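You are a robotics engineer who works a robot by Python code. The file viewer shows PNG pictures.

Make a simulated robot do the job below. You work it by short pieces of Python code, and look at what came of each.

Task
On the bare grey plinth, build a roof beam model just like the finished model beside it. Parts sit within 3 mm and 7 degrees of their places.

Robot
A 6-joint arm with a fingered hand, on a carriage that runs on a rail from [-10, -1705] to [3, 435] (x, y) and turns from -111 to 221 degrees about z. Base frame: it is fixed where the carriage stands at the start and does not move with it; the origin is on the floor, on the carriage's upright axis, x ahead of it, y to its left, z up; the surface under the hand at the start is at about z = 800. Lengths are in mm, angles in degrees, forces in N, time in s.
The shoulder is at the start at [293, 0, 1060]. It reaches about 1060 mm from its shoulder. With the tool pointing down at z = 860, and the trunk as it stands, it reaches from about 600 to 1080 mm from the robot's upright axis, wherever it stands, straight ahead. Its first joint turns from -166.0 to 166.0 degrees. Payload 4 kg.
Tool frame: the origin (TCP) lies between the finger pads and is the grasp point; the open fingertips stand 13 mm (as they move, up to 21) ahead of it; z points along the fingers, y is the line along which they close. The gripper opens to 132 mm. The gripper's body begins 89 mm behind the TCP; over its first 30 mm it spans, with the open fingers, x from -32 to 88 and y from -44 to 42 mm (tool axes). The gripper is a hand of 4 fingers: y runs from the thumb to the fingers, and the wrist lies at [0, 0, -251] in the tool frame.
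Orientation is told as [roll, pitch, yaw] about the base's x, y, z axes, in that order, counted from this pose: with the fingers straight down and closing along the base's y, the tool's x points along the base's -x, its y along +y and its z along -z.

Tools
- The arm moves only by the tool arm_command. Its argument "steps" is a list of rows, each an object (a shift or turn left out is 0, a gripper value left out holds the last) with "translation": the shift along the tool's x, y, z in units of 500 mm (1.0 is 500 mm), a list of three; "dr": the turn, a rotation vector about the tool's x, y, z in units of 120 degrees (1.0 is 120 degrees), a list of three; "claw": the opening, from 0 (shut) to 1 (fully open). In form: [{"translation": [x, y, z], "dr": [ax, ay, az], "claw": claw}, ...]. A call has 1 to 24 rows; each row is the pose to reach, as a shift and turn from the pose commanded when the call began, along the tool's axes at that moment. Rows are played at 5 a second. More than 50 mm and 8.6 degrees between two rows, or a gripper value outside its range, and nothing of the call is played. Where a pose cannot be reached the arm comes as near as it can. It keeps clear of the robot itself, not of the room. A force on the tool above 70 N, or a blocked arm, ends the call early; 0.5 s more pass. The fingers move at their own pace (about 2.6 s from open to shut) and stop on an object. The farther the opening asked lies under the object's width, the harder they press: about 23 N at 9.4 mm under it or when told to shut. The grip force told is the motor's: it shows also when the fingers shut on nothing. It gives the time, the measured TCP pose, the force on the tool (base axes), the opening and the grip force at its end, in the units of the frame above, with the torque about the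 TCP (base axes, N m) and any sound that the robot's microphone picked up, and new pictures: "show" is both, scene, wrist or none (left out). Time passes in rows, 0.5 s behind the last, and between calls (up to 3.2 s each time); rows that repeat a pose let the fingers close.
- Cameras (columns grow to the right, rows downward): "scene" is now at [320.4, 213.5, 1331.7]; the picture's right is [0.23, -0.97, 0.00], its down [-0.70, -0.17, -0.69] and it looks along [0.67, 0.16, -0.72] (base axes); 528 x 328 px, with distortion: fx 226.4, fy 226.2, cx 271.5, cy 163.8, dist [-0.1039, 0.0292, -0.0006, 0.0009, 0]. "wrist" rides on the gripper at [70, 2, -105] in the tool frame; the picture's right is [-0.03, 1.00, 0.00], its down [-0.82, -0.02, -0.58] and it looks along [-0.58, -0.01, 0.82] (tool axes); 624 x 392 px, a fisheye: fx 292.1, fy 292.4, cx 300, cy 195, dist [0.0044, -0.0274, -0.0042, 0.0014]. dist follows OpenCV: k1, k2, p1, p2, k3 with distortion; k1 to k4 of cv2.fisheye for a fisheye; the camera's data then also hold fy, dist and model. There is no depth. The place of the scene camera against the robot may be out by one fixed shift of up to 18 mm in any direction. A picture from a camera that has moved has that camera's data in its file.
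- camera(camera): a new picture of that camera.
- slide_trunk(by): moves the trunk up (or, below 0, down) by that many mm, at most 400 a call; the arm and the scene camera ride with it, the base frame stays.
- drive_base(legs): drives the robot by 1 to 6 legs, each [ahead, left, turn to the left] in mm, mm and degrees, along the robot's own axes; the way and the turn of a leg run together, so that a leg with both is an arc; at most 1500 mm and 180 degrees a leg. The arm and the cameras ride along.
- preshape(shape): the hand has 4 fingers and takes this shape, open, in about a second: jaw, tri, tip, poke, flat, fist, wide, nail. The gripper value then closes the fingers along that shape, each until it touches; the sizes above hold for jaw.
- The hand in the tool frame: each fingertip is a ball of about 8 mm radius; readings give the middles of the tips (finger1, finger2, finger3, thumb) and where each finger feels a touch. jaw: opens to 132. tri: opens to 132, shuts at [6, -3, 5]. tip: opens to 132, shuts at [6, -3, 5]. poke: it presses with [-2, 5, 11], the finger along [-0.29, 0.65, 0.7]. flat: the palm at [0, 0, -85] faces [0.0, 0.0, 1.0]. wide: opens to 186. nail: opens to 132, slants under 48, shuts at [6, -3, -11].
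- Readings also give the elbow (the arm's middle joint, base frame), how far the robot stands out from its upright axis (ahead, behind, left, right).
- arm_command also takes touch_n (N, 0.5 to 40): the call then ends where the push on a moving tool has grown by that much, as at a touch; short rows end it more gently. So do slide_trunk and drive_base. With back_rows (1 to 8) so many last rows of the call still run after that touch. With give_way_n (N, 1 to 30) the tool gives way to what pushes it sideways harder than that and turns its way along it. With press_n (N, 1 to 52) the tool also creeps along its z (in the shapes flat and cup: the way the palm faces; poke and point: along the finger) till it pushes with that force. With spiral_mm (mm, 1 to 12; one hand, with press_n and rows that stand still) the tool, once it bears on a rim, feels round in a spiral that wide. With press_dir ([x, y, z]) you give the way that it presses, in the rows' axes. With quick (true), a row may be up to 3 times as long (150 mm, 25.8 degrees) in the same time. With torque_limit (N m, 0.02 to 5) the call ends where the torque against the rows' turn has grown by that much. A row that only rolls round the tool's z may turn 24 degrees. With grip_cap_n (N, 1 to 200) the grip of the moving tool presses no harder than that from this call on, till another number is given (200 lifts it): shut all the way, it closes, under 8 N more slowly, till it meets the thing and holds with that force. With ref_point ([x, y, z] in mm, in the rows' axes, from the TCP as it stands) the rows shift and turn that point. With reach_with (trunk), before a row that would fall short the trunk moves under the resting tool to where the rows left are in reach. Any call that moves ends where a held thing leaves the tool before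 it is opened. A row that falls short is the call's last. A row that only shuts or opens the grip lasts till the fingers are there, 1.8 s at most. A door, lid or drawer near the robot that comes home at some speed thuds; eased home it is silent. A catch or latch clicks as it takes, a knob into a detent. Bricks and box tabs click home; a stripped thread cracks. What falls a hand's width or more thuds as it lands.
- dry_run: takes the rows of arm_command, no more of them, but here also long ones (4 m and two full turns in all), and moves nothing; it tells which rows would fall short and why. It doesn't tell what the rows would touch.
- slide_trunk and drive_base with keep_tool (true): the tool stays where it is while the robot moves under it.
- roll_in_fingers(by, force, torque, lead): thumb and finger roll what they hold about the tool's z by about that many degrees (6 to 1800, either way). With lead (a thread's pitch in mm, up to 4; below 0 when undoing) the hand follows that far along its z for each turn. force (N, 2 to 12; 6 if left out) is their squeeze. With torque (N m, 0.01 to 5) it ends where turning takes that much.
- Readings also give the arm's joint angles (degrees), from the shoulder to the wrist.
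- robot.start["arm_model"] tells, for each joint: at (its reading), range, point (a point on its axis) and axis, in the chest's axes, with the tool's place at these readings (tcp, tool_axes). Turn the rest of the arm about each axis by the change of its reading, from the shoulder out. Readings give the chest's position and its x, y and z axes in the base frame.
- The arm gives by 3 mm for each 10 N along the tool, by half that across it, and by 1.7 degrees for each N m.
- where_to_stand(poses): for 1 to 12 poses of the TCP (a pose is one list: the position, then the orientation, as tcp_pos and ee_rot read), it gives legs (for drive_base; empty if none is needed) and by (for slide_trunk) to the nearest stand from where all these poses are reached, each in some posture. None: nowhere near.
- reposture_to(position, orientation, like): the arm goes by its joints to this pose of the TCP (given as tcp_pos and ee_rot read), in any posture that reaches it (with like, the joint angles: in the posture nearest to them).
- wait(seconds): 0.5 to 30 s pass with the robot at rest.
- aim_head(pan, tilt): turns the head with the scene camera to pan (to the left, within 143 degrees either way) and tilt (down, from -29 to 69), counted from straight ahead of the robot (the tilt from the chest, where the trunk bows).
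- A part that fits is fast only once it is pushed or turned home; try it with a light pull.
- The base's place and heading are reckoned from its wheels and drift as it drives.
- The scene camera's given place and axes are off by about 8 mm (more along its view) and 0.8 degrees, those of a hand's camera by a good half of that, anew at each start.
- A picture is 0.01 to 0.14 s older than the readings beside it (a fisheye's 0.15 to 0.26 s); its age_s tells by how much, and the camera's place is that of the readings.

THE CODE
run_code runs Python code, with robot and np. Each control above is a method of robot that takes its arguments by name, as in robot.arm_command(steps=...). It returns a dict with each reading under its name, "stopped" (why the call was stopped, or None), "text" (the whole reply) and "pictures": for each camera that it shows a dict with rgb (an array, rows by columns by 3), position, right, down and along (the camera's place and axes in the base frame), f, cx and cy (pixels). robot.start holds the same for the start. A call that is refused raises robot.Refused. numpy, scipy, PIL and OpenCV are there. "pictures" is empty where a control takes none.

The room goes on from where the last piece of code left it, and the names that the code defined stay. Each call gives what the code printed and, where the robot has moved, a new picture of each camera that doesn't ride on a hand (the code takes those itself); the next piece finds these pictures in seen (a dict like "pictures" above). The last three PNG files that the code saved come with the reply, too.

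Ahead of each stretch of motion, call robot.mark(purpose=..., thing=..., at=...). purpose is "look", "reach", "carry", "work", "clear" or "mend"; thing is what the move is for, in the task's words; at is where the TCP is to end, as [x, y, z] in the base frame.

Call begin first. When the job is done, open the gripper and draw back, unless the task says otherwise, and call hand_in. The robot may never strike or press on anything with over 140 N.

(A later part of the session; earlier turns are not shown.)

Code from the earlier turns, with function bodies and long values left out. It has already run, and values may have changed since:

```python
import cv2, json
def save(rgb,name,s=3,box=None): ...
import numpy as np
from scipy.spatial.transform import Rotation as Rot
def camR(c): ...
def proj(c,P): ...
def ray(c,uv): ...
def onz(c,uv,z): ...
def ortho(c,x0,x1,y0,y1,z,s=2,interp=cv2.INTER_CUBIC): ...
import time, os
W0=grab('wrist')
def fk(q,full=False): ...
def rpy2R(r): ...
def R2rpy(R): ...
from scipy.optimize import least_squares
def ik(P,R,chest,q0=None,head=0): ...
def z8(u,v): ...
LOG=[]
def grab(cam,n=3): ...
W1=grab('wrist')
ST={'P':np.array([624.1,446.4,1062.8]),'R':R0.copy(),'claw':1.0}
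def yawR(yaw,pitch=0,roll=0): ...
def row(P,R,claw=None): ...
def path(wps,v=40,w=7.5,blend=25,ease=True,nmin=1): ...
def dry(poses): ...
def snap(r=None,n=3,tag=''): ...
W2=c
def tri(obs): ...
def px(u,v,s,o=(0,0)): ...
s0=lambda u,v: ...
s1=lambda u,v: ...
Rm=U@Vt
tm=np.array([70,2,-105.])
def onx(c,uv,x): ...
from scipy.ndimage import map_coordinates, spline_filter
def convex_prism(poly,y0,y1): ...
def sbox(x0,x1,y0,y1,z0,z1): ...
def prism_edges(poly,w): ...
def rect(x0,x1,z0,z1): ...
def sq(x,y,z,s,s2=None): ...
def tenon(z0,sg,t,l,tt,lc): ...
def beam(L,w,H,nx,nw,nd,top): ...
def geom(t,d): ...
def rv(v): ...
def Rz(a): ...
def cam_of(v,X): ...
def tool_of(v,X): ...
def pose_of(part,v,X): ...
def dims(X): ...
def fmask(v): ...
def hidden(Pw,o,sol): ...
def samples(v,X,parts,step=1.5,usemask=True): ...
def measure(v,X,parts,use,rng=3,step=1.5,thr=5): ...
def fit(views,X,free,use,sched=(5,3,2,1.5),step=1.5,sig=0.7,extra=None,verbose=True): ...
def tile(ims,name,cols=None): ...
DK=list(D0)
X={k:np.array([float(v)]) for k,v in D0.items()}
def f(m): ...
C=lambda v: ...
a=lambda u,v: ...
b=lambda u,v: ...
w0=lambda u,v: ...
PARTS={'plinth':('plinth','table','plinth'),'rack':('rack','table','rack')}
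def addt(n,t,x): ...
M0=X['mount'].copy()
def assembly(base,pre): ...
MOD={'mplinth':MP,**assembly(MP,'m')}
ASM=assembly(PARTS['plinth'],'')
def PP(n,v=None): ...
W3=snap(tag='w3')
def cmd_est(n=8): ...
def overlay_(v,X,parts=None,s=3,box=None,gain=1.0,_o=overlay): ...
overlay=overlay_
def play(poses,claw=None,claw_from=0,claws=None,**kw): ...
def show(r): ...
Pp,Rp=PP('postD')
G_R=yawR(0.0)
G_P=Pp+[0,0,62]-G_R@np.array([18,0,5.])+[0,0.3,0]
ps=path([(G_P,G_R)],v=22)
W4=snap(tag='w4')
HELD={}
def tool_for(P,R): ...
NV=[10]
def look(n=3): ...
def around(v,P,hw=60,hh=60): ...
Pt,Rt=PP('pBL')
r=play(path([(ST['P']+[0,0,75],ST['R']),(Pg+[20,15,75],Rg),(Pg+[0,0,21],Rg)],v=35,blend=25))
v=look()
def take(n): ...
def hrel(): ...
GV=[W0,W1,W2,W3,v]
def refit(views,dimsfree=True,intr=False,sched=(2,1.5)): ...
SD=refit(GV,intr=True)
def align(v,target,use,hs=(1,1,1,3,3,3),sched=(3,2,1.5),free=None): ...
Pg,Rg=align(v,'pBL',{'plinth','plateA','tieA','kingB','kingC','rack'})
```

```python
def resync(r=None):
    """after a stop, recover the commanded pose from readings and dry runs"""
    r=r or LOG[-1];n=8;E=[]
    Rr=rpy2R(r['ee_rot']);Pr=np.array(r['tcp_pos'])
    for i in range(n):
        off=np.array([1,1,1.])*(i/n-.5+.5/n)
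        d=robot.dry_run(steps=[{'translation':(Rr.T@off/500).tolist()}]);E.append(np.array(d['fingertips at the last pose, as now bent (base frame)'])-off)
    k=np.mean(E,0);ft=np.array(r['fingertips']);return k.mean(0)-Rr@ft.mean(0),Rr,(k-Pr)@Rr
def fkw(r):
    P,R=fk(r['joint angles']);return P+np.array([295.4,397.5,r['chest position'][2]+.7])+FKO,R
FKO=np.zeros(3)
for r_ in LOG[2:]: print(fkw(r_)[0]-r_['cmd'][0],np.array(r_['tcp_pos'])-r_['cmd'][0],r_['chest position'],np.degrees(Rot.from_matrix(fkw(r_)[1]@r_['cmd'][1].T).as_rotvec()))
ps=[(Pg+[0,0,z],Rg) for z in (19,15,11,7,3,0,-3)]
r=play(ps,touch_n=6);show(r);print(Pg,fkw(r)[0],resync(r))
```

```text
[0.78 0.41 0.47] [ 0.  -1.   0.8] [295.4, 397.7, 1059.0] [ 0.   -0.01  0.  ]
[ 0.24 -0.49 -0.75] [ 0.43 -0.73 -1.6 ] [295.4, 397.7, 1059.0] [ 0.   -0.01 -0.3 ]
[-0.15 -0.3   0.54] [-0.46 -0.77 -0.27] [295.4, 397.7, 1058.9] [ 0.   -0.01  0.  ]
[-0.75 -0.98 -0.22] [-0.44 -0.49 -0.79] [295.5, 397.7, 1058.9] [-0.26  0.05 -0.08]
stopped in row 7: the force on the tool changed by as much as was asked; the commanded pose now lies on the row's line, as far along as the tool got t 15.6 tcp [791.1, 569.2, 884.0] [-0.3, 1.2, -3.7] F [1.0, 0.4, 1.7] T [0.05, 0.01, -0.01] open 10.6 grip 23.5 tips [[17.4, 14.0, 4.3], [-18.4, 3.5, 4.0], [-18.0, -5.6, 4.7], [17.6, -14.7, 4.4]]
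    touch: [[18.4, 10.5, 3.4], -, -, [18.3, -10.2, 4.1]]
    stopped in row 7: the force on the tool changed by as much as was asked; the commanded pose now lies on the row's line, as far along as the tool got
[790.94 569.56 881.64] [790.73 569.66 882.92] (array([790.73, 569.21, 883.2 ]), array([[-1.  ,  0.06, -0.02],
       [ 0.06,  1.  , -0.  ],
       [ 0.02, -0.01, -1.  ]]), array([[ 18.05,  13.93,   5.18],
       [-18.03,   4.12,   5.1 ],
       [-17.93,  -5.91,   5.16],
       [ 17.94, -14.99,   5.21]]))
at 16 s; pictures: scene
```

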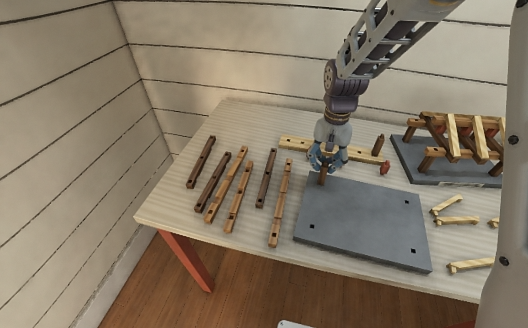

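```python
ST['P']=np.array([790.8,569.5,883.1]);ST['R']=Rg
v=look();Pg2,Rg2=align(v,'pBL',{'plinth','plateA','tieA','kingB','kingC','rack'});print(Pg2)
sc=grab('scene',2)
tile([overlay(v,X,s=8,box=(250,70,330,150),gain=1.4),cv2.resize(v['rgb'][70:150,250:330],None,fx=8,fy=8,interpolation=cv2.INTER_CUBIC),cv2.resize(sc['rgb'][150:195,305:340],None,fx=14,fy=14,interpolation=cv2.INTER_CUBIC)],'a.png')
```

```text
fit n=1623 med|r|=0.13 inl=0.92
held [-0.42  1.2  -1.67 -0.31 -0.58 -1.02] sd [0.28 0.16 0.3  0.12 0.2  0.33] view [ 0.54  0.33 -0.43 -0.15  0.18 -0.05] | part-target [-0.25  0.55  0.02] [0.06 0.36 0.4 ]
[790.63 568.88 883.2 ]
at 16 s; pictures: a.png
```

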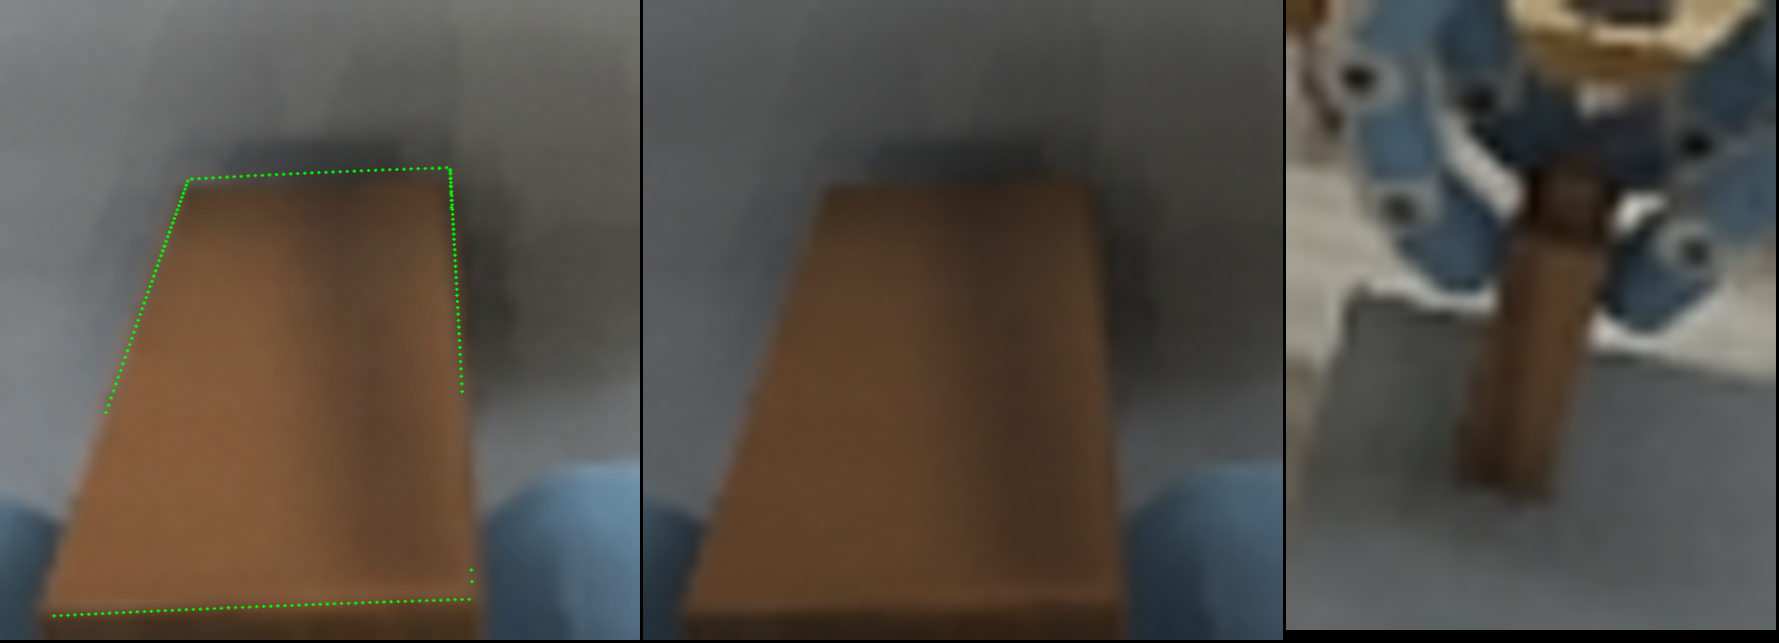

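```python
robot.mark(purpose='work',thing='post',at=(ST['P']-[0,0,3]).tolist())
Pa=ST['P'].copy();Pa[:2]=[790.7,569.2]
r=play([(Pa-[0,0,z],Rg) for z in (1.5,3,4,4,4)]);show(r);print(fkw(r)[0])
v=look();Pg2,Rg2=align(v,'pBL',{'plinth','plateA','tieA','kingB','kingC','rack'},hs=(1,1,3,3,3,3));print(Pg2)
tile([overlay(v,X,s=8,box=(250,70,330,150),gain=1.4),cv2.resize(v['rgb'][70:150,250:330],None,fx=8,fy=8,interpolation=cv2.INTER_CUBIC)],'a.png')
```

```text
None t 16.7 tcp [791.2, 569.0, 882.6] [-0.3, 1.3, -3.6] F [-1.4, -0.8, 10.0] T [0.03, 0.19, 0.06] open 10.7 grip 23.0 tips [[17.4, 14.0, 4.3], [-18.4, 3.5, 4.0], [-18.0, -5.6, 4.7], [17.6, -14.7, 4.4]]
    mean force: [-0.77, -1.19, 9.63]
    touch: [[18.0, 9.8, 4.1], -, -, [18.1, -9.9, 4.0]]
[790.99 569.39 882.58]
fit n=1608 med|r|=0.13 inl=0.93
held [-0.86  1.19 -2.73 -0.3  -1.18 -0.42] sd [0.2  0.17 0.34 0.13 0.15 0.36] view [ 0.54  0.59  2.85 -0.12  0.24 -0.04] | part-target [0.03 0.51 0.37] [ 0.04 -0.17 -0.18]
[790.87 568.79 878.67]
at 17 s; pictures: scene, a.png
```

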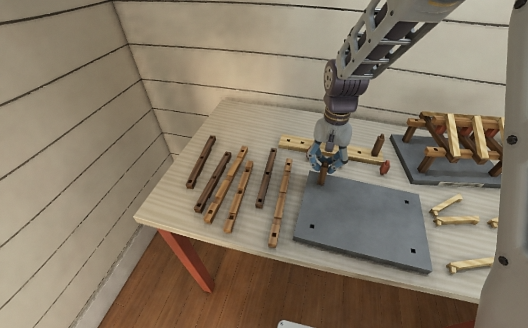

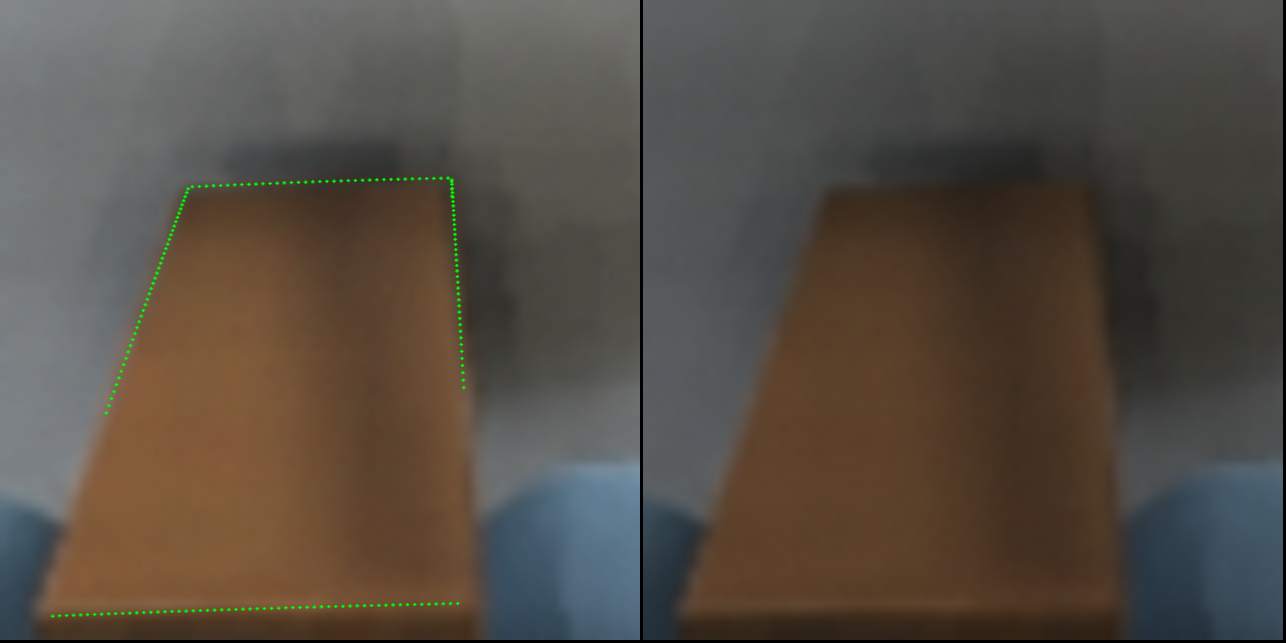

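```python
def ctool(v):
    w_=dict(v,P=np.zeros(3),R=np.eye(3),tag='none');return cam_of(w_,X)
ct=ctool(W3)
for cx_ in (8,10,12):
    print(cx_,onx(ct,px(984,379,2.5),18+cx_),onx(ct,px(951,566,2.5),-18+cx_),onx(ct,px(474,404,2.5),18+cx_),onx(ct,px(498,572,2.5),-18+cx_),'|',onx(ct,px(1127,506,2.5),18+cx_),onx(ct,px(403,705,2.5),-18+cx_))
q4=lambda u,v:px(u,v,4,(120,30))
for cx_ in (10,):
    print('W4',onx(ct,q4(1007,481),18+cx_),onx(ct,q4(352,520),18+cx_),onx(ct,q4(1248,675),19+cx_),'far',onx(ct,q4(878,780),-18+cx_),onx(ct,q4(447,787),-18+cx_),onx(ct,q4(257,992),-17+cx_),onx(ct,q4(1062,990),-17+cx_))
    print('W1',onx(ct,px(1165,401,2.5),18+cx_),onx(ct,px(280,422,2.5),18+cx_),onx(ct,px(1202,528,2.5),19+cx_),onx(ct,px(352,589,2.5),-18+cx_))
print('rim',onx(ct,q4(1138,665),29),onx(ct,q4(1355,705),29),onx(ct,q4(922,485),28),onx(ct,q4(1090,490),28))
print('base',onx(ct,px(1060,900,2.5),28),onx(ct,px(300,880,2.5),28))
sc=grab('scene',3);sc['tag']='s3';cs=cam_of(sc,X);P_,R_=ST['P']+[0,0,3],ST['R']
a=cv2.resize(sc['rgb'][20:190,280:400],None,fx=7,fy=7,interpolation=cv2.INTER_CUBIC)
for y in range(-80,81,20):
    for z in range(-260,21,20):
        u=(proj(cs,P_+R_@np.array([18,y,z]))[0]-[280,20]+.5)*7-.5;cv2.circle(a,(int(u[0]),int(u[1])),3 if (y==0 or z%100==0) else 2,(255,0,0) if (y==0 or z%100==0) else (0,255,0),-1)
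tile([a],'a.png')
```

```text
8 [ 26.    40.51 -11.47] [-10.    40.57 -11.07] [ 26.   -32.42 -15.72] [-10.   -38.45 -11.04] | [ 26.    49.78 -42.32] [-10.   -46.37 -41.67]
10 [ 28.   39.1 -15.4] [ -8.    39.78 -13.3 ] [ 28.   -30.69 -19.47] [ -8.   -37.32 -13.27] | [ 28.    47.98 -44.93] [ -8.   -45.06 -43.15]
12 [ 30.    37.7  -19.33] [ -6.    38.99 -15.52] [ 30.   -28.95 -23.22] [ -6.   -36.2  -15.49] | [ 30.    46.18 -47.53] [ -6.   -43.74 -44.64]
W4 [ 28.    31.41 -14.48] [ 28.   -24.1  -18.93] [ 29.    41.97 -44.36] far [ -8.    22.48 -11.57] [ -8.   -22.92 -11.8 ] [ -7.   -35.68 -41.18] [ -7.    35.75 -41.2 ]
W1 [ 28.    65.91 -20.74] [ 28.   -63.69 -21.03] [ 29.    54.96 -50.48] [ -8.   -65.04 -18.55]
rim [ 29.    34.34 -42.99] [ 29.    48.81 -47.97] [ 28.    23.85 -15.26] [ 28.    38.49 -16.04]
base [ 28.    26.87 -86.65] [ 28.   -25.03 -87.14]
at 17 s; pictures: a.png
```

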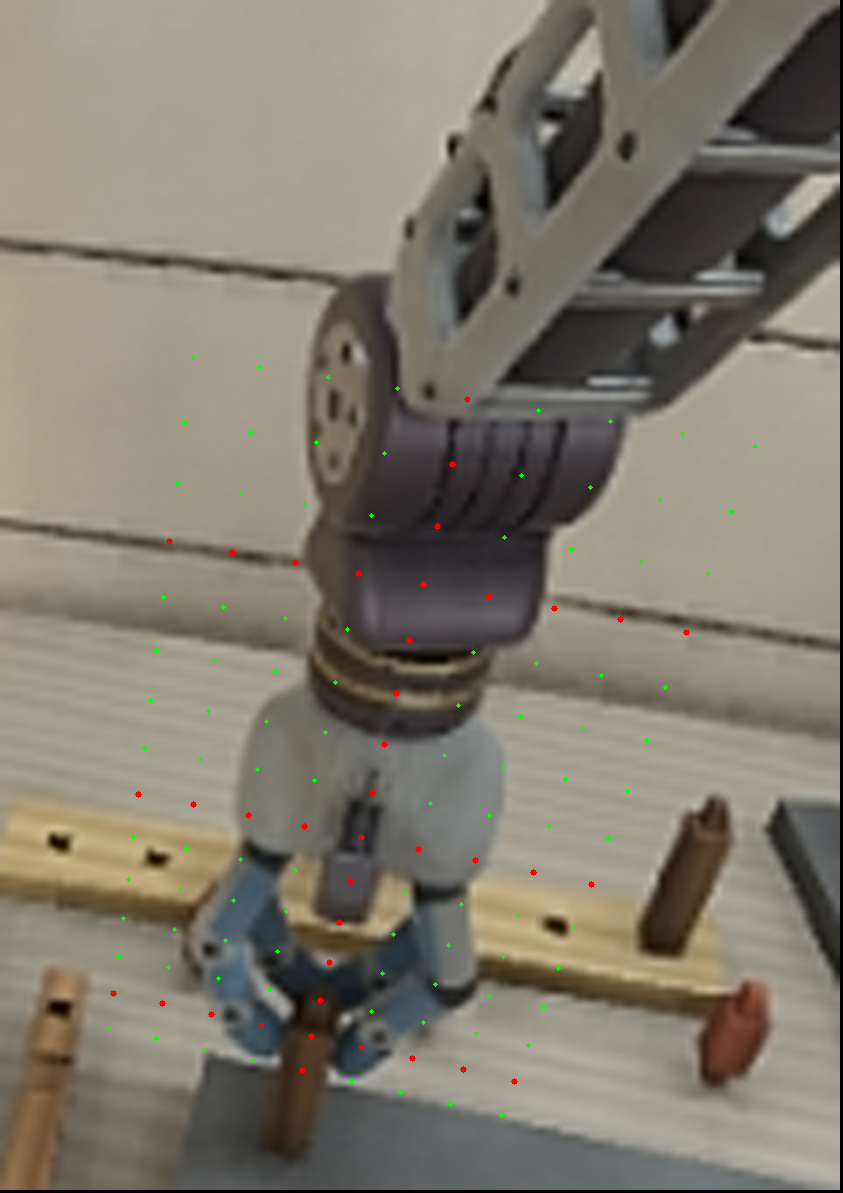

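```python
def placed(target):
    PARTS[target]=ASM[target];HELD.clear()
def release(Pz,open_mm,lift,wps=(),v=35,nextclaw=None,blend=20):
    """unload, open, draw straight back, then on along wps"""
    R=ST['R'];P0=np.array(Pz,float);sv=dict(ST);ST['P']=P0
    ps=path([(P0+np.array(lift,float),R)]+list(wps),v=v,blend=blend);ST.update(sv)
    poses=[(P0,R),(P0,R)]+ps;cl=[None,open_mm/132]+[None]*len(ps)
    if nextclaw is not None:
        for i,(P,_) in enumerate(ps):
            if np.linalg.norm(P-P0)>np.linalg.norm(lift)*.9: cl[2+i]=nextclaw/132
    assert len(poses)<=24,len(poses)
    return play(poses,claws=cl)
def grasp(P,R,v=22,claw=0,**kw):
    ps=path([(P,R)],v=v);r=play(ps+[ps[-1]]*2,claw=claw,claw_from=len(ps),**kw);show(r);return r
def pinch_pose(n,h,yaw):
    P,R=PP(n);Rt=yawR(yaw);return P+[0,0,h]-Rt@np.array([18,0,5.]),Rt
Pg_,Rg_=pinch_pose('postB',62,-90.3)
robot.mark(purpose='reach',thing='post',at=Pg_.tolist())
placed('pBL')
r=release([790.7,569.2,882.3],36,[0,0,52],[(Pg_+[0,0,48],Rg_)]);show(r)
v=look();a0=grab('wrist',1);time.sleep(2);a1=grab('wrist',1)
SD=fit([v],X,{'v'+v['tag']:(0,[2,2,2,.2,.2,.2])},{'rack','postA','postB','postC','kingA','kingB','kingC'}|set(MOD),sched=(5,3,2,1.5));print(X['v'+v['tag']],fkw(r)[0]-ST['P'])
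v12=v
tile([overlay(v,X,s=2.5,gain=1.2)],'a.png')
```

```text
None t 21.5 tcp [946.7, 532.3, 929.4] [-0.2, 0.1, -90.1] F [-0.5, 0.3, -0.2] T [0.01, -0.07, -0.01] open 36.9 grip 0.1 tips [[17.7, 25.9, 5.2], [-17.7, 26.0, 4.9], [-17.4, -25.6, 4.1], [17.6, -26.1, 4.8]]
fit n=1634 med|r|=0.25 inl=0.80
[ 1.95  3.29  0.23 -0.16  0.    1.14] [ 0.95 -0.89  0.42]
at 21 s; pictures: scene, a.png
```

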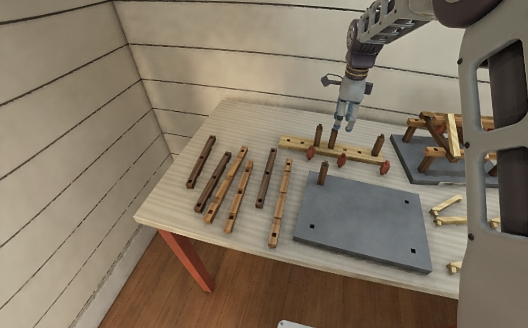

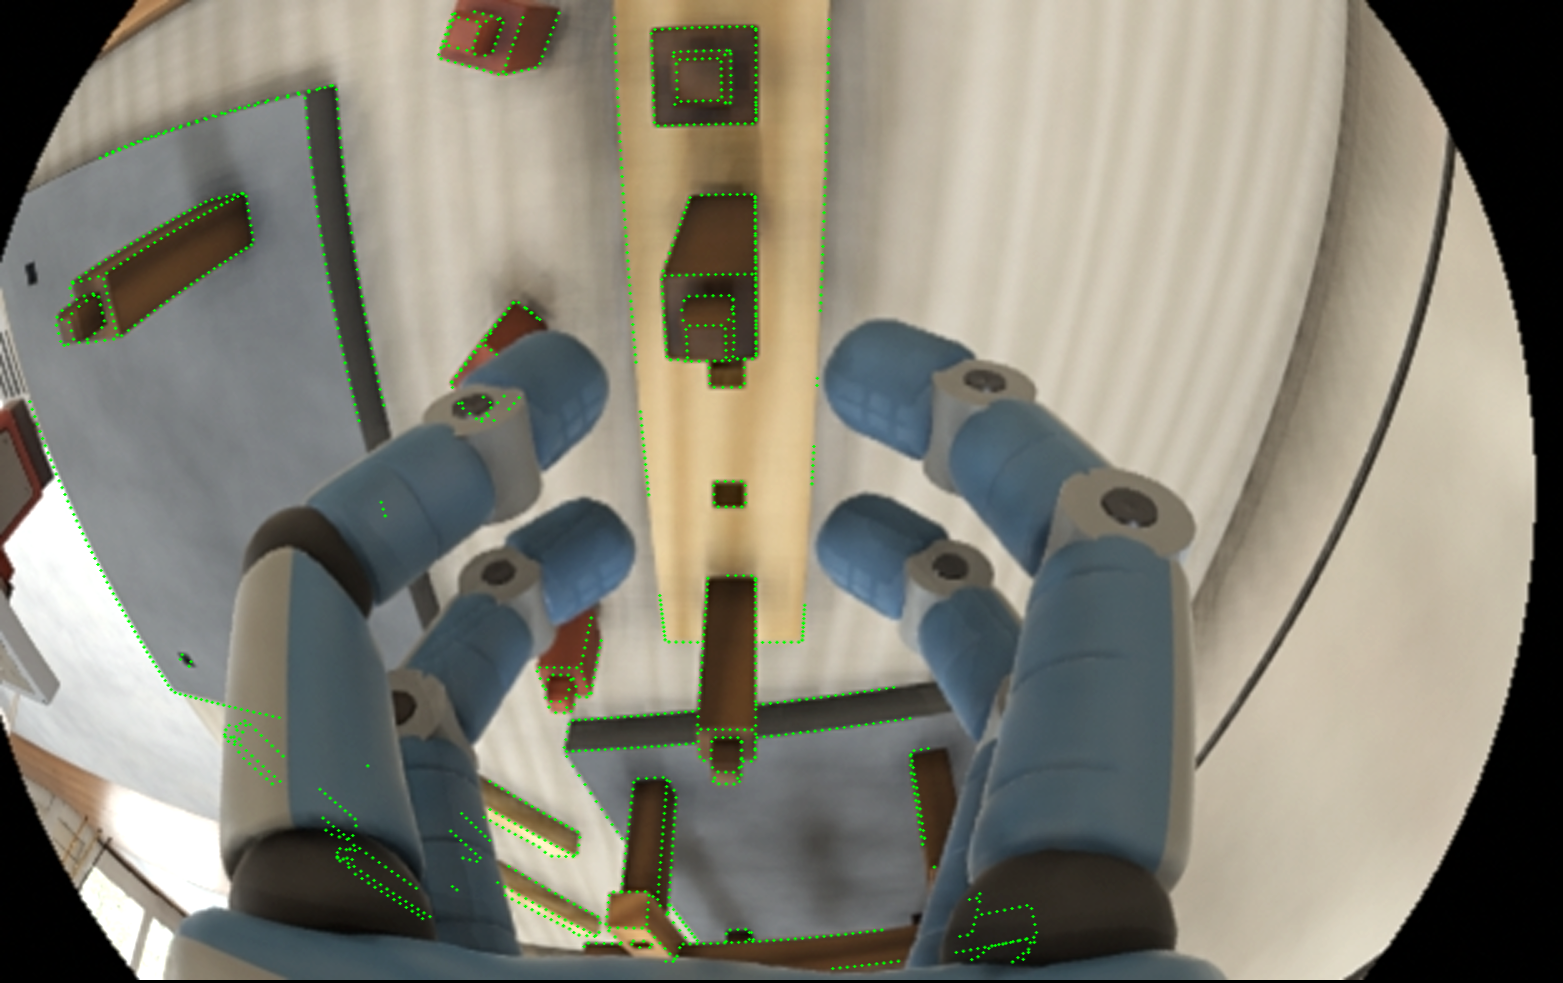

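```python
v=look();U={'rack','postA','postB','postC','kingA','kingB','kingC','plinth'}|set(MOD)
SD=fit([v],X,{'v'+v['tag']:(0,[2,2,2,1,1,1])},U,sched=(5,3,2,1.5));print(X['v'+v['tag']],v['position'],v12['position'],a0['position'],a1['position'],ST['P']+ST['R']@tm)
for k,w_ in (('a0',a0),('a1',a1),('v12',v12)):
    w2=dict(w_,P=v['P'],R=v['R'],tag=k,parts=v['parts']);X['v'+k]=np.zeros(6);fit([w2],X,{'v'+k:(0,[2,2,2,1,1,1])},U,sched=(5,3,2,1.5));print(k,X['v'+k],w_['age_s'])
print(np.degrees(Rot.from_matrix(camR(v).T@Rm@ST['R'].T).as_rotvec()),r['joint angles'],R2rpy(fkw(r)[1]))
```

```text
fit n=1939 med|r|=0.25 inl=0.79
[ 2.09  3.33 -0.02 -0.21  0.14  1.16] [ 950.4  600.3 1034. ] [ 950.4  600.3 1034. ] [ 950.4  600.3 1034. ] [ 950.4  600.3 1034. ] [ 949.11  601.52 1033.58]
fit n=1989 med|r|=0.26 inl=0.79
a0 [ 2.09  3.34  0.   -0.21  0.14  1.16] 0.176
fit n=1948 med|r|=0.25 inl=0.79
a1 [ 2.09  3.33 -0.02 -0.22  0.14  1.15] 0.176
fit n=1937 med|r|=0.25 inl=0.80
v12 [ 2.09  3.33 -0.02 -0.21  0.14  1.15] 0.176
[0.1  0.22 0.08] [-11.5, 43.8, 0.0, 76.9, 0.1, 59.4, 11.6] [ -0.11   0.06 -90.15]
at 21 s; pictures: none, as the robot has not moved
```

```python
import copy
GV.append(v)
def refit(views,dimsfree=True,intr=False,sched=(2,1.5),vs=(.3,.3,.3,.05,.05,.05),ms=(1,.5,1,.4,.4,.4),step=2):
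    fr={};names=set()
    for w_ in views:
        fr['v'+w_['tag']]=(0,np.maximum([3,3,.4,.05,.05,.3],vs)) if w_['tag']=='w0' else (0,list(vs))
        for n,p_ in w_['parts'].items():
            if p_[1]=='table':fr[p_[2]]=(None,5);names.add(n)
            elif n.startswith('post'):fr[p_[2]]=(0,[.4,.4,0,.7,.7,2]);names.add(n)
            elif n in MOD:names.add(n)
            elif n in ASM and p_[1]=='on':fr[p_[2]]=(0,[.3,.3,.2,.7,.7,1]);names.add(n)
    if dimsfree: fr.update({k:(None,.7) for k in DK})
    if intr: fr['intr']=(0,[2,2,2,.005])
    fr.update(zt=(None,3),mount=(M0,list(ms)))
    return fit(views,X,fr,names,sched=sched,step=step)
SD=refit(GV,intr=True,vs=(.6,.6,.6,.2,.2,.4),ms=(3,3,3,.5,.5,.5),sched=(3,2,1.5))
print(' '.join('%s=%.1f'%(k,X[k][0]) for k in DK+['zt']))
for k in ['mount','intr','plinth','rack','pBL']+['v'+w_['tag'] for w_ in GV]:print(k,X[k],SD[k])
for w_ in GV:
    m=measure(w_,X,w_['parts'],set(w_['parts'])-{'held'},1.5);print(w_['tag'],np.median(np.abs(m['off'])))
```

```text
fit n=12353 med|r|=0.15 inl=0.92
pW=230.3 pL=330.6 pH=21.0 pa=75.2 pb=125.3 hs=10.3 rW=60.1 rH=17.0 rL=361.5 rp=50.2 rhs=11.6 ps=19.3 ph=75.9 ks=19.2 kh=34.9 postl0=12.0 postl1=13.1 kingl0=11.7 kingl1=13.0 t=9.9 tt=7.5 lc=2.7 plL=299.8 plw=19.8 plH=19.4 sp=85.2 plnw=21.5 plnd=6.2 tL=236.5 tw=19.9 tH=18.9 tnw=21.7 tnd=4.4 th=104.5 gL=249.8 gw=20.2 gH=19.2 gnw=21.7 gnd=6.3 fa=9.6 fb=10.2 fc=91.2 fh=48.5 fd=102.7 ft=69.8 ff=5.0 fw=18.9 fl=13.1 zt=796.8
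mount [ 4.49  5.21  2.31  0.29 -0.21  0.27] [0.55 0.56 2.13 0.1  0.14 0.15]
intr [ 0.16  0.11  0.54 -0.  ] [0.3  0.31 0.3  0.  ]
plinth [688.67 449.45  -3.05] [0.47 0.52 0.1 ]
rack [944.33 548.91  -0.38] [0.47 0.5  0.1 ]
pBL [ 0.1   0.02 -0.03 -0.11  0.53  0.01] [0.28 0.17 0.19 0.15 0.29 0.43]
vw0 [-0.37 -0.71 -0.62  0.06 -0.06 -0.18] [0.96 0.65 0.35 0.09 0.09 0.16]
vw1 [ 0.   -0.13  0.08  0.12  0.   -0.05] [0.41 0.43 0.31 0.08 0.09 0.16]
vw2 [ 0.02  0.1  -0.28  0.    0.18 -0.08] [0.32 0.31 0.26 0.08 0.09 0.16]
vw3 [ 0.17 -0.13 -0.44  0.09  0.03 -0.3 ] [0.4  0.43 0.31 0.09 0.1  0.16]
vw11 [ 0.16 -0.15  1.23 -0.11  0.01 -0.14] [0.3  0.3  0.27 0.08 0.09 0.16]
vw15 [ 0.29  0.43  0.02 -0.2   0.16  0.99] [0.56 0.56 0.28 0.09 0.09 0.16]
w0 0.16720246896147728
w1 0.16534068435430527
w2 0.1357874795794487
w3 0.1565156951546669
w11 0.12902401387691498
w15 0.16801238432526588
at 21 s; pictures: none, as the robot has not moved
```

```python
def tip_edges(v,c_,rad,dirs_ang):
    ct=ctool(v);o=np.array(ct['position']);d=np.array(c_)-o;L=np.linalg.norm(d);d/=L
    e1=np.array([0,1.,0])-d*d[1];e1/=np.linalg.norm(e1);e2=np.cross(d,e1)
    a=v['rgb'].astype(np.float32);ch=a[...,2]-a[...,0];out=[]
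    for an in dirs_ang:
        e=np.cos(an)*e1+np.sin(an)*e2;rs=np.arange(rad-4,rad+4,.1);uv=proj(ct,np.array(c_)+rs[:,None]*e)
        pr=np.stack([map_coordinates(a[...,i],[uv[:,1],uv[:,0]],order=3) for i in range(3)],1);g=np.linalg.norm(pr[4:]-pr[:-4],axis=1);k=g.argmax()+2;out.append(uv[k])
    return np.array(out)
OB=[];ims=[]
for w_,y,z in ((W1,73.7,5.2),(W3,26.1,5.0),(v,26.0,5.0)):
    ct=ctool(w_);im=cv2.resize(w_['rgb'][110:260,90:500],None,fx=4,fy=4,interpolation=cv2.INTER_CUBIC)
    for sx in(1,-1):
        for sy in (1,-1):
            c_=np.array([18.*sx,y*sy,z]);o=np.array(ct['position']);d=c_-o;d/=np.linalg.norm(d);e1=np.array([0,1.,0])-d*d[1];e1/=np.linalg.norm(e1);e2=np.cross(d,e1)
            ax=np.array([0,(-.65 if y<50 else .35)*sy,.8]);a0_=np.arctan2(ax@e2,ax@e1)
            uv=tip_edges(w_,c_,8,a0_+np.radians(np.arange(-70,71,7)));OB.append((w_,c_,uv))
            for u in (uv-[90,110]+.5)*4-.5: cv2.circle(im,(int(u[0]),int(u[1])),1,(0,255,0),-1)
    ims.append(im)
m_=X['mount'].copy()
def f(x):
    X['mount']=np.r_[x[:3],m_[3:]];o=[]
    for w_,c_,uv in OB:
        ct=ctool(w_);rr=ray(ct,uv);d=c_-ct['position'];o.append(np.linalg.norm(d-(rr@d)[:,None]*rr,axis=1)-x[3])
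    return np.concatenate(o)
s=least_squares(f,np.r_[m_[:3],8],loss='soft_l1',f_scale=.3);print(s.x,np.median(np.abs(s.fun)),np.median(s.fun.reshape(len(OB),-1),axis=1));X['mount']=m_
tile(ims[:2],'a.png',1)
```

```text
[1.89 4.85 2.92 8.59] 0.32754531675235654 [ 0.34 -0.04  0.13  0.16 -0.13 -0.18 -0.23  0.24 -0.22 -0.48 -0.01  0.02]
at 21 s; pictures: a.png
```

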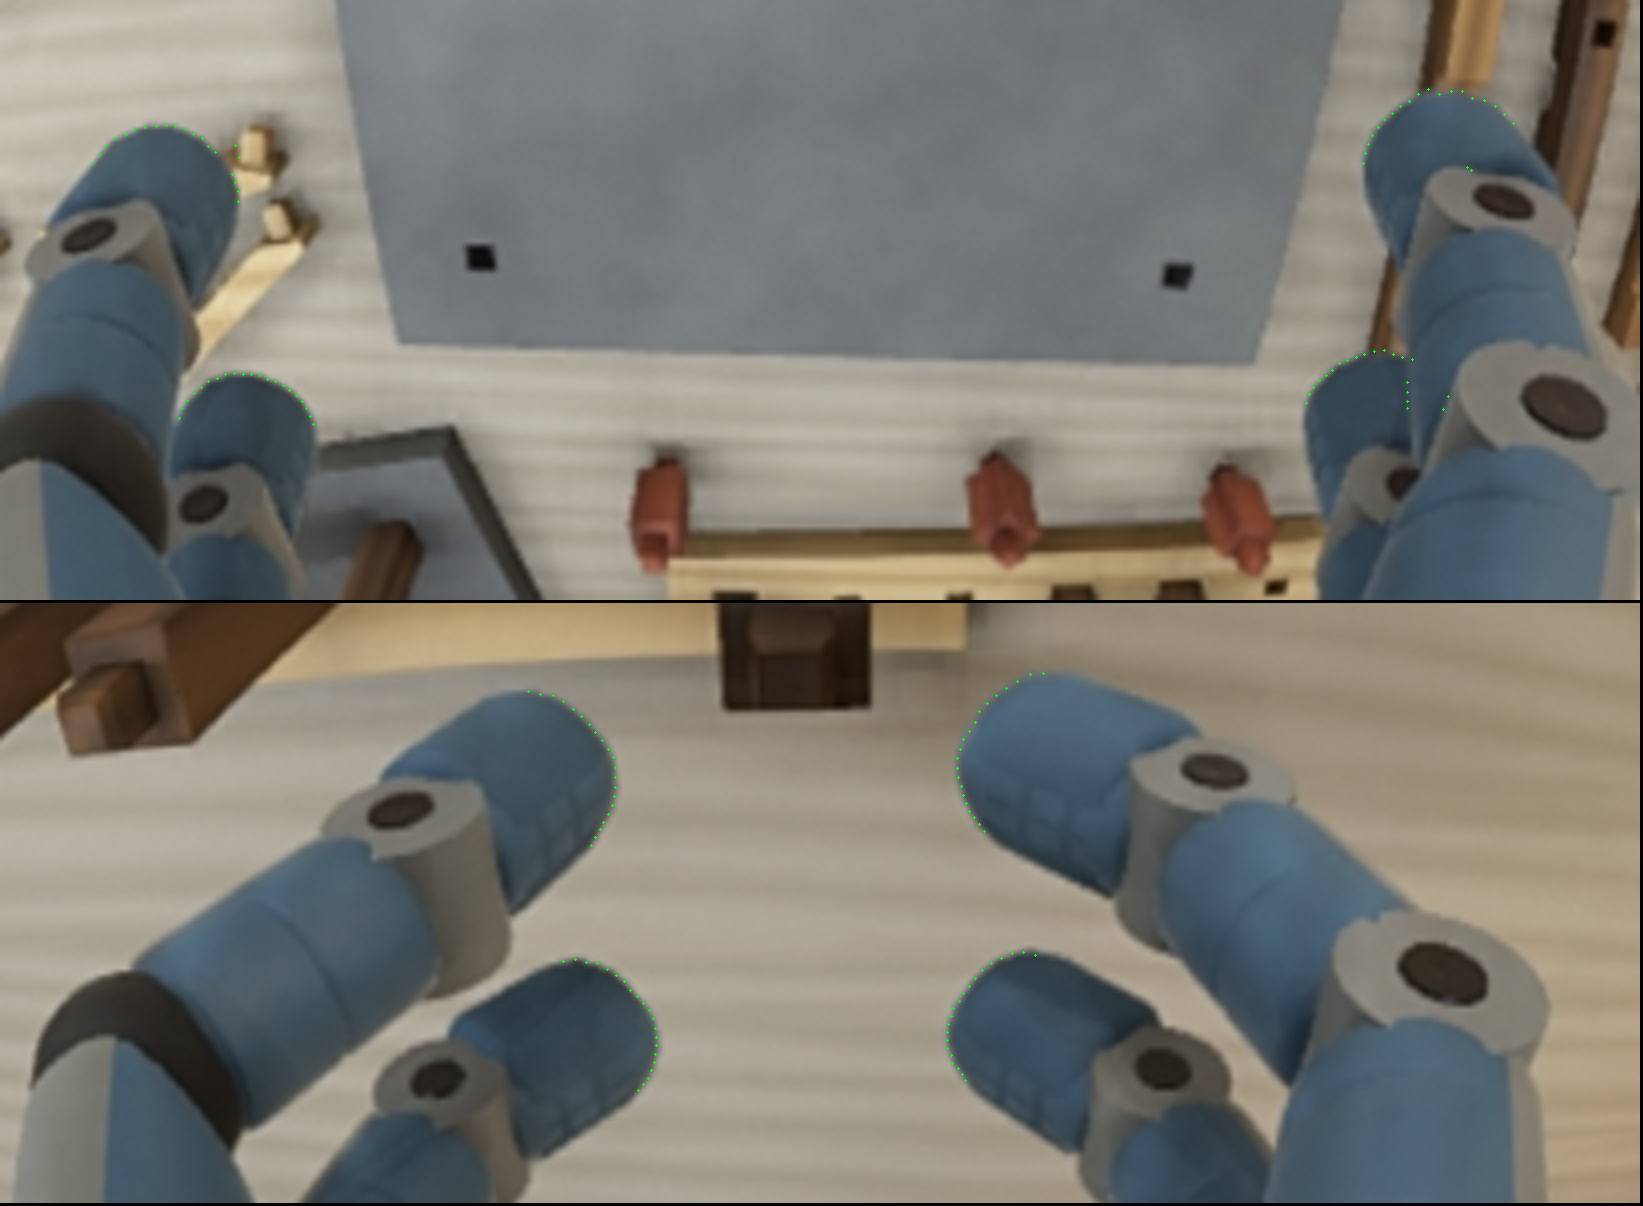

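```python
M0=np.array([2.2,5.1,2.5,.29,-.21,.27]);X['mount']=M0.copy()
for k in X:
    if k in PARTS and PARTS[k][1]=='table' or k=='mplinth': X[k][0]+=2.3
VS=(1.,1.,.7,.2,.2,.5);MS=(.2,.2,.2,.5,.5,.5)
SD=refit(GV,intr=False,vs=VS,ms=MS,sched=(3,2,1.5))
for k in ['zt','mount','plinth','rack']+['v'+w_['tag'] for w_ in GV]:print(k,X[k])
def corr(v,P,R):
    d=X['v'+v['tag']];return np.array(P)-d[:3],rv(-d[3:])@R
def take(n,v=None):
    P,R=PP(n);Pt,Rt=ST['P'],ST['R']
    if v is not None: d=X['v'+v['tag']];Pt=Pt+d[:3];Rt=rv(d[3:])@Rt
    k='h%d'%len(LOG);X[k]=np.zeros(6);HELD.clear();HELD.update(name=n,k=k,part=(PARTS[n][0],'held',k,(Rt.T@(P-Pt),Rt.T@R)));del PARTS[n]
def sym_target(t,yaw_tool,step=90):
    """the target pose, in that symmetry which brings the tool nearest to yaw_tool"""
    P,R=PP(t);best=None
    for a in range(0,360,step):
        Pg,Rg=tool_for(P,R@Rz(a));e=Rot.from_matrix(Rg@yawR(yaw_tool).T).magnitude()
        if best is None or e<best[0]:best=(e,(P,R@Rz(a)))
    return best[1]
Pg_,Rg_=corr(v,*pinch_pose('postB',62,-90.3));r=grasp(Pg_,Rg_)
take('postB',v);X[HELD['k']][2]-=1.5
T=sym_target('pBR',-93);Pg,Rg=corr(v,*tool_for(*T))
robot.mark(purpose='carry',thing='post',at=Pg.tolist())
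r=play(path([(ST['P']+[0,0,75],ST['R']),(Pg+[15,20,75],Rg),(Pg+[0,0,21],Rg)],v=35,blend=25));show(r)
v=look();X['v'+v['tag']][:]=X['v'+GV[-1]['tag']];ENV=lambda:set(PARTS)|set(MOD)
Pg,Rg=align(v,T,ENV(),sched=(5,3,2,1.5));print(Pg,R2rpy(Rg))
tile([overlay(v,X,s=2.5,gain=1.2)],'a.png')
```

```text
fit n=12389 med|r|=0.15 inl=0.92
zt [796.64]
mount [ 2.33  5.11  2.5   0.25 -0.19  0.24]
plinth [690.18 449.17  -3.13]
rack [945.87 548.26  -0.46]
vw0 [-1.41 -0.66 -0.7   0.06 -0.1  -0.23]
vw1 [-0.47 -0.21  0.12  0.12 -0.02 -0.1 ]
vw2 [-0.34 -0.25 -0.26 -0.    0.16 -0.13]
vw3 [-0.12 -0.72 -0.44  0.08  0.01 -0.35]
vw11 [-0.24 -0.34  1.29 -0.12 -0.02 -0.19]
vw15 [ 1.91  1.85 -0.   -0.24  0.16  0.94]
None t 24.3 tcp [944.8, 527.9, 880.4] [0.3, 0.2, -91.1] F [-0.6, 0.4, -0.7] T [0.02, 0.0, 0.01] open 11.0 grip 13.2 tips [[18.0, 15.4, 4.6], [-18.9, 6.3, 5.1], [-18.3, -5.5, 5.5], [18.1, -16.1, 4.8]]
    mean force: [0.06, 0.03, 0.04]
    touch: [[18.3, 8.8, 5.3], -, -, [18.3, -10.6, 4.8]]
None t 27.5 tcp [756.8, 299.7, 903.4] [-0.2, 0.6, -94.3] F [-0.5, -0.1, -0.1] T [0.02, 0.01, 0.0] open 11.3 grip 23.2 tips [[17.9, 13.8, 4.7], [-17.5, 4.8, 4.3], [-17.6, -3.7, 5.5], [19.1, -14.8, 3.8]]
    touch: [[18.5, 9.8, 3.8], -, -, [18.6, -9.9, 4.7]]
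fit n=2601 med|r|=0.22 inl=0.85
held [-0.63 -1.02 -1.86  0.83 -0.88 -0.02] sd [0.14 0.12 0.35 0.09 0.14 0.4 ] view [ 3.24  1.03 -0.66  0.15  0.17 -0.03] | part-target [ 0.57 -0.96 20.82] [-0.44  0.9  -0.95]
[754.26 300.38 883.11] [  0.84   0.95 -93.54]
at 28 s; pictures: scene, a.png
```

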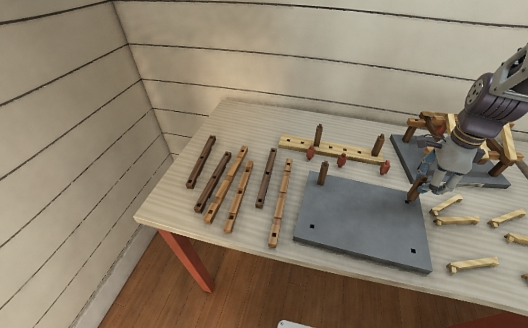

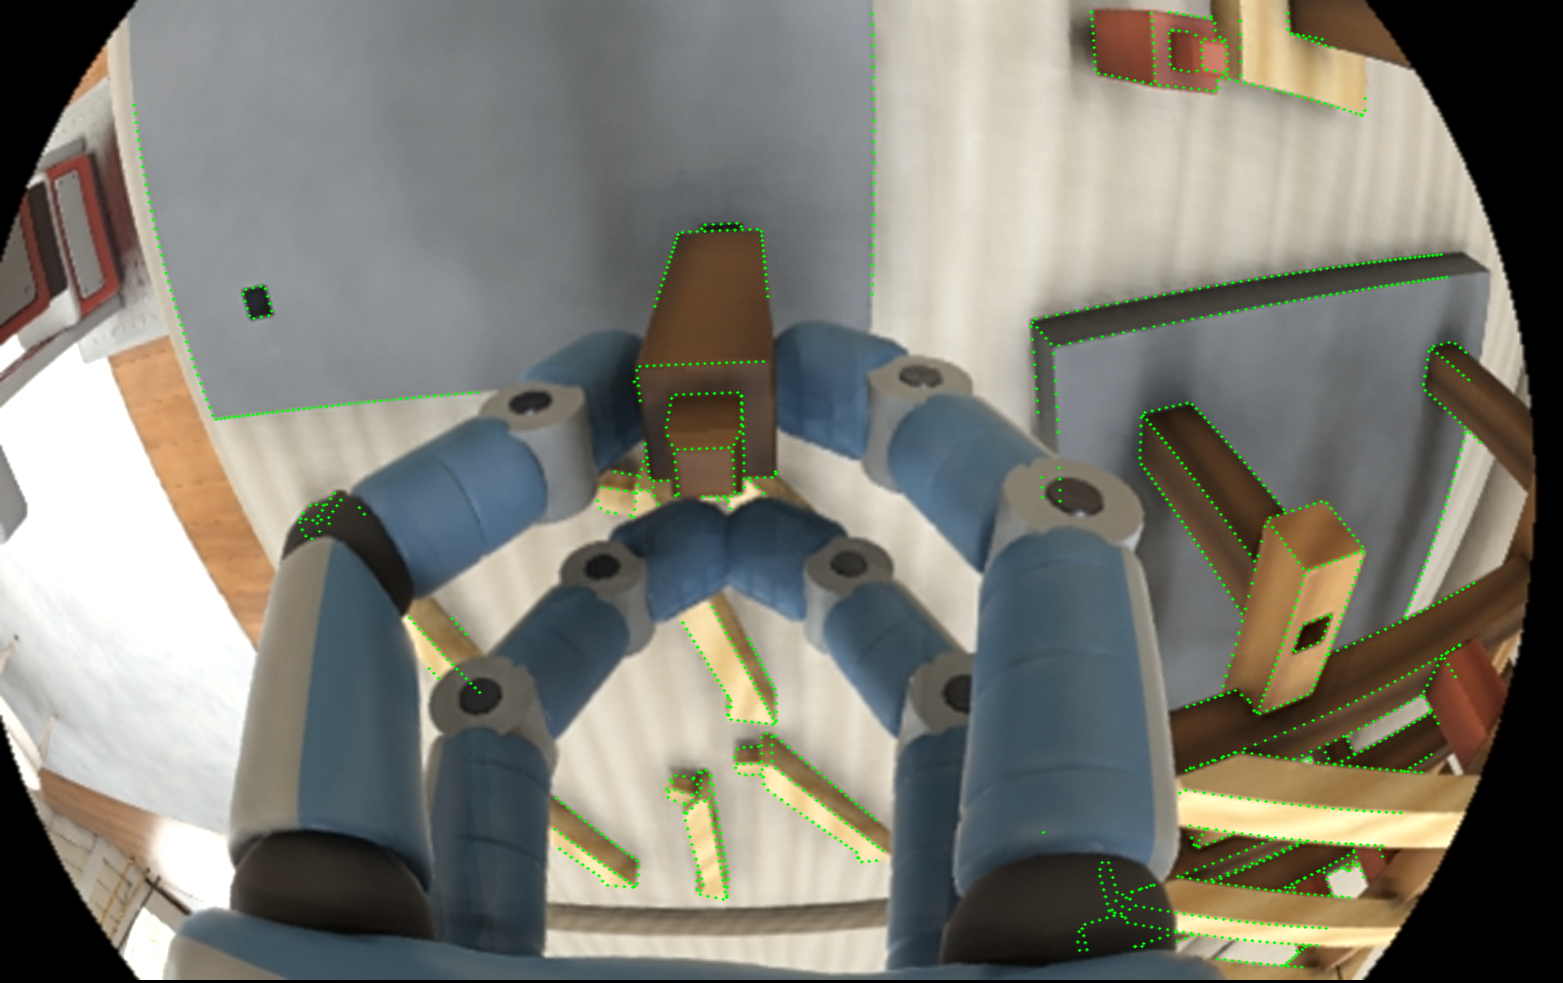

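```python
GV.append(v)
Pg,Rg=align(v,T,{'plinth','kingA'},sched=(2,1.5));print(Pg,R2rpy(Rg))
def insert(Pg,Rg,zs=(18,14,10,6,2,-1,-4.5),touch=9,ax=np.array([0,0,1.]),**kw):
    r=play([(Pg+ax*z,Rg) for z in zs],touch_n=touch,**kw);show(r)
    if r['stopped']:
        Pe=resync(r)[0];Pf=fkw(r)[0];s_=(Pe-Pg)@ax;ST['P']=Pg+ax*s_
        print('  stop: cmd',Pe-Pg,'joints',Pf-Pg,'tcp',np.array(r['tcp_pos'])-Pg)
    else: print('  no stop: joints',fkw(r)[0]-Pg)
    return r
r=insert(Pg,Rg)
v=look();X['v'+v['tag']][:]=X['v'+GV[-1]['tag']];align(v,T,{'plinth','kingA','mplinth','rack'},hs=(1,1,2,3,3,3))
```

```text
fit n=620 med|r|=0.17 inl=0.89
held [-0.63 -1.05 -1.88  0.85 -0.9   0.11] sd [0.16 0.12 0.35 0.09 0.16 0.39] view [ 2.89  1.51 -0.21  0.01  0.03  0.07] | part-target [ 0.31 -0.63 21.24] [-0.59  0.78 -0.98]
[754.67 299.88 882.64] [  0.71   1.09 -93.52]
stopped in row 7: the force on the tool changed by as much as was asked; the commanded pose now lies on the row's line, as far along as the tool got t 29.8 tcp [755.7, 299.4, 882.1] [0.8, 1.0, -93.9] F [1.6, -1.0, 2.5] T [0.04, 0.04, 0.0] open 11.2 grip 22.8 tips [[17.9, 13.8, 4.7], [-17.5, 4.8, 4.3], [-17.6, -3.7, 5.5], [19.1, -14.8, 3.8]]
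    touch: [[18.4, 9.9, 3.8], -, -, [18.6, -10.2, 4.1]]
    stopped in row 7: the force on the tool changed by as much as was asked; the commanded pose now lies on the row's line, as far along as the tool got
  stop: cmd [ 0.27 -0.84 -0.73] joints [ 0.37  0.12 -0.49] tcp [ 1.03 -0.48 -0.54]
fit n=945 med|r|=0.15 inl=0.87
held [-0.68 -1.04 -2.87  0.97 -1.03 -0.05] sd [0.15 0.11 0.47 0.08 0.14 0.41] view [ 2.43  1.21 -0.06 -0.06 -0.15 -0.53] | part-target [-0.07 -0.46  0.4 ] [-0.2  -0.06 -0.44]
at 30 s; pictures: scene
```

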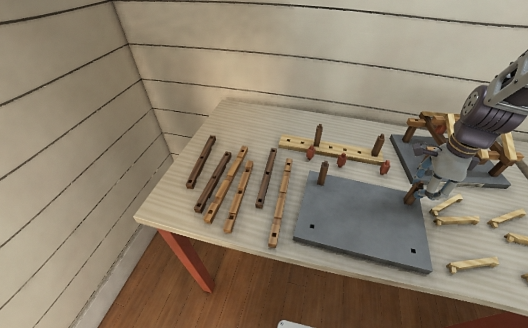

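```python
def vd(v): return X['v'+v['tag']]
def locate(v,prev,use=None,free=None,sched=(5,3,2,1.5)):
    vd(v)[:]=prev
    SD=fit([v],X,{'v'+v['tag']:(0,[2,2,1.5,.2,.2,.6]),**(free or {})},use or ENV(),sched=sched);print('view',vd(v),*[(k,X[k]) for k in (free or {})]);return SD
def holds(r,which=(0,3)):
    l=[s for s in r['text'].split('\n') if s.startswith('touch')];
    if not l: return False
    import re;it=re.findall(r'\[[^\[\]]*\]|(?<![\d\[])-(?![\d])',l[0][7:].strip()[1:-1]);return all(it[i]!='-' for i in which)
def do_post(name,target,yaw=-90.3,yawt=-93):
    Pg_,Rg_=pinch_pose(name,62,yaw);prev=np.array([2.,1.6,0,0,0,0.5])
    robot.mark(purpose='reach',thing='post',at=Pg_.tolist())
    Pa,Ra=Pg_-prev[:3],Rg_
    r=release(ST['P'],36,[0,0,52],[(Pa+[0,0,48],Ra)]);show(r)
    v=look();locate(v,prev,free={name:(0,[.4,.4,0,.7,.7,2])});GV.append(v)
    r=grasp(*corr(v,*pinch_pose(name,62,yaw)));assert holds(r)
    take(name,v);X[HELD['k']][2]-=1.5
    T=sym_target(target,yawt);Pg,Rg=tool_for(*T);Pg=Pg-[2.7,1.3,0]
    robot.mark(purpose='carry',thing='post',at=Pg.tolist())
    dv=(ST['P']-Pg)*[1,1,0];dv*=25/np.linalg.norm(dv)
    r=play(path([(ST['P']+[0,0,75],ST['R']),(Pg+dv+[0,0,75],Rg),(Pg+[0,0,21],Rg)],v=38,blend=25));show(r)
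    v=look();vd(v)[:]=[2.7,1.3,0,0,0,0];align(v,T,ENV(),sched=(5,3,2));GV.append(v)
    Pg,Rg=align(v,T,{'plinth'},sched=(2,1.5));return v,T,Pg,Rg
placed('pBR')
v,T,Pg,Rg=do_post('postA','pFR')
tile([overlay(v,X,s=2,gain=1.2)],'a.png')
```

```text
None t 33.4 tcp [942.6, 377.4, 928.0] [0.0, 0.0, -90.3] F [-0.3, 0.1, 0.7] T [-0.04, 0.0, 0.0] open 35.0 grip 0.1 tips [[18.0, 26.4, 5.1], [-18.4, 25.5, 5.7], [-18.2, -25.6, 5.0], [18.3, -25.6, 4.4]]
fit n=2125 med|r|=0.20 inl=0.85
view [ 2.4   0.43 -0.84  0.05  0.11 -0.17] ('postA', array([ 0.24,  0.12,  0.  , -0.27, -0.05, -0.1 ]))
None t 36.1 tcp [943.0, 379.7, 881.8] [0.1, 0.0, -90.3] F [0.1, 0.6, 0.4] T [0.01, -0.01, 0.0] open 11.7 grip 12.1 tips [[17.6, 19.3, 4.8], [-17.8, 5.7, 6.7], [-17.3, -7.4, 6.6], [17.8, -17.3, 4.7]]
    mean force: [-0.07, -0.22, 0.11]
Traceback (most recent call last):
  File "code27", line 25, in <module>
    v,T,Pg,Rg=do_post('postA','pFR')
              ~~~~~~~^^^^^^^^^^^^^^^
  File "code27", line 16, in do_post
    r=grasp(*corr(v,*pinch_pose(name,62,yaw)));assert holds(r)
                                                      ~~~~~^^^
AssertionError
at 36 s; pictures: scene
```

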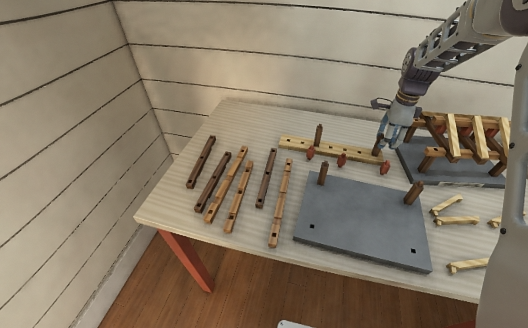

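```python
r=robot.wait(seconds=0.5);show(r);print(holds(r))
vv=look();tile([overlay(vv,X,{'a':PARTS['postA']},s=3,box=(180,60,420,280))],'a.png')
```

```text
None t 36.6 tcp [943.0, 379.7, 881.9] [0.1, 0.0, -90.3] F [-0.5, -0.5, 0.2] T [0.0, 0.0, 0.02] open 10.1 grip 23.5 tips [[17.6, 14.5, 3.9], [-17.6, 2.9, 4.2], [-17.4, -5.7, 4.2], [17.4, -14.2, 4.1]]
    mean force: [-0.06, -0.32, -0.38]
    touch: [[17.5, 9.6, 4.0], -, -, [17.1, -10.4, 3.6]]
True
at 37 s; pictures: scene, a.png
```

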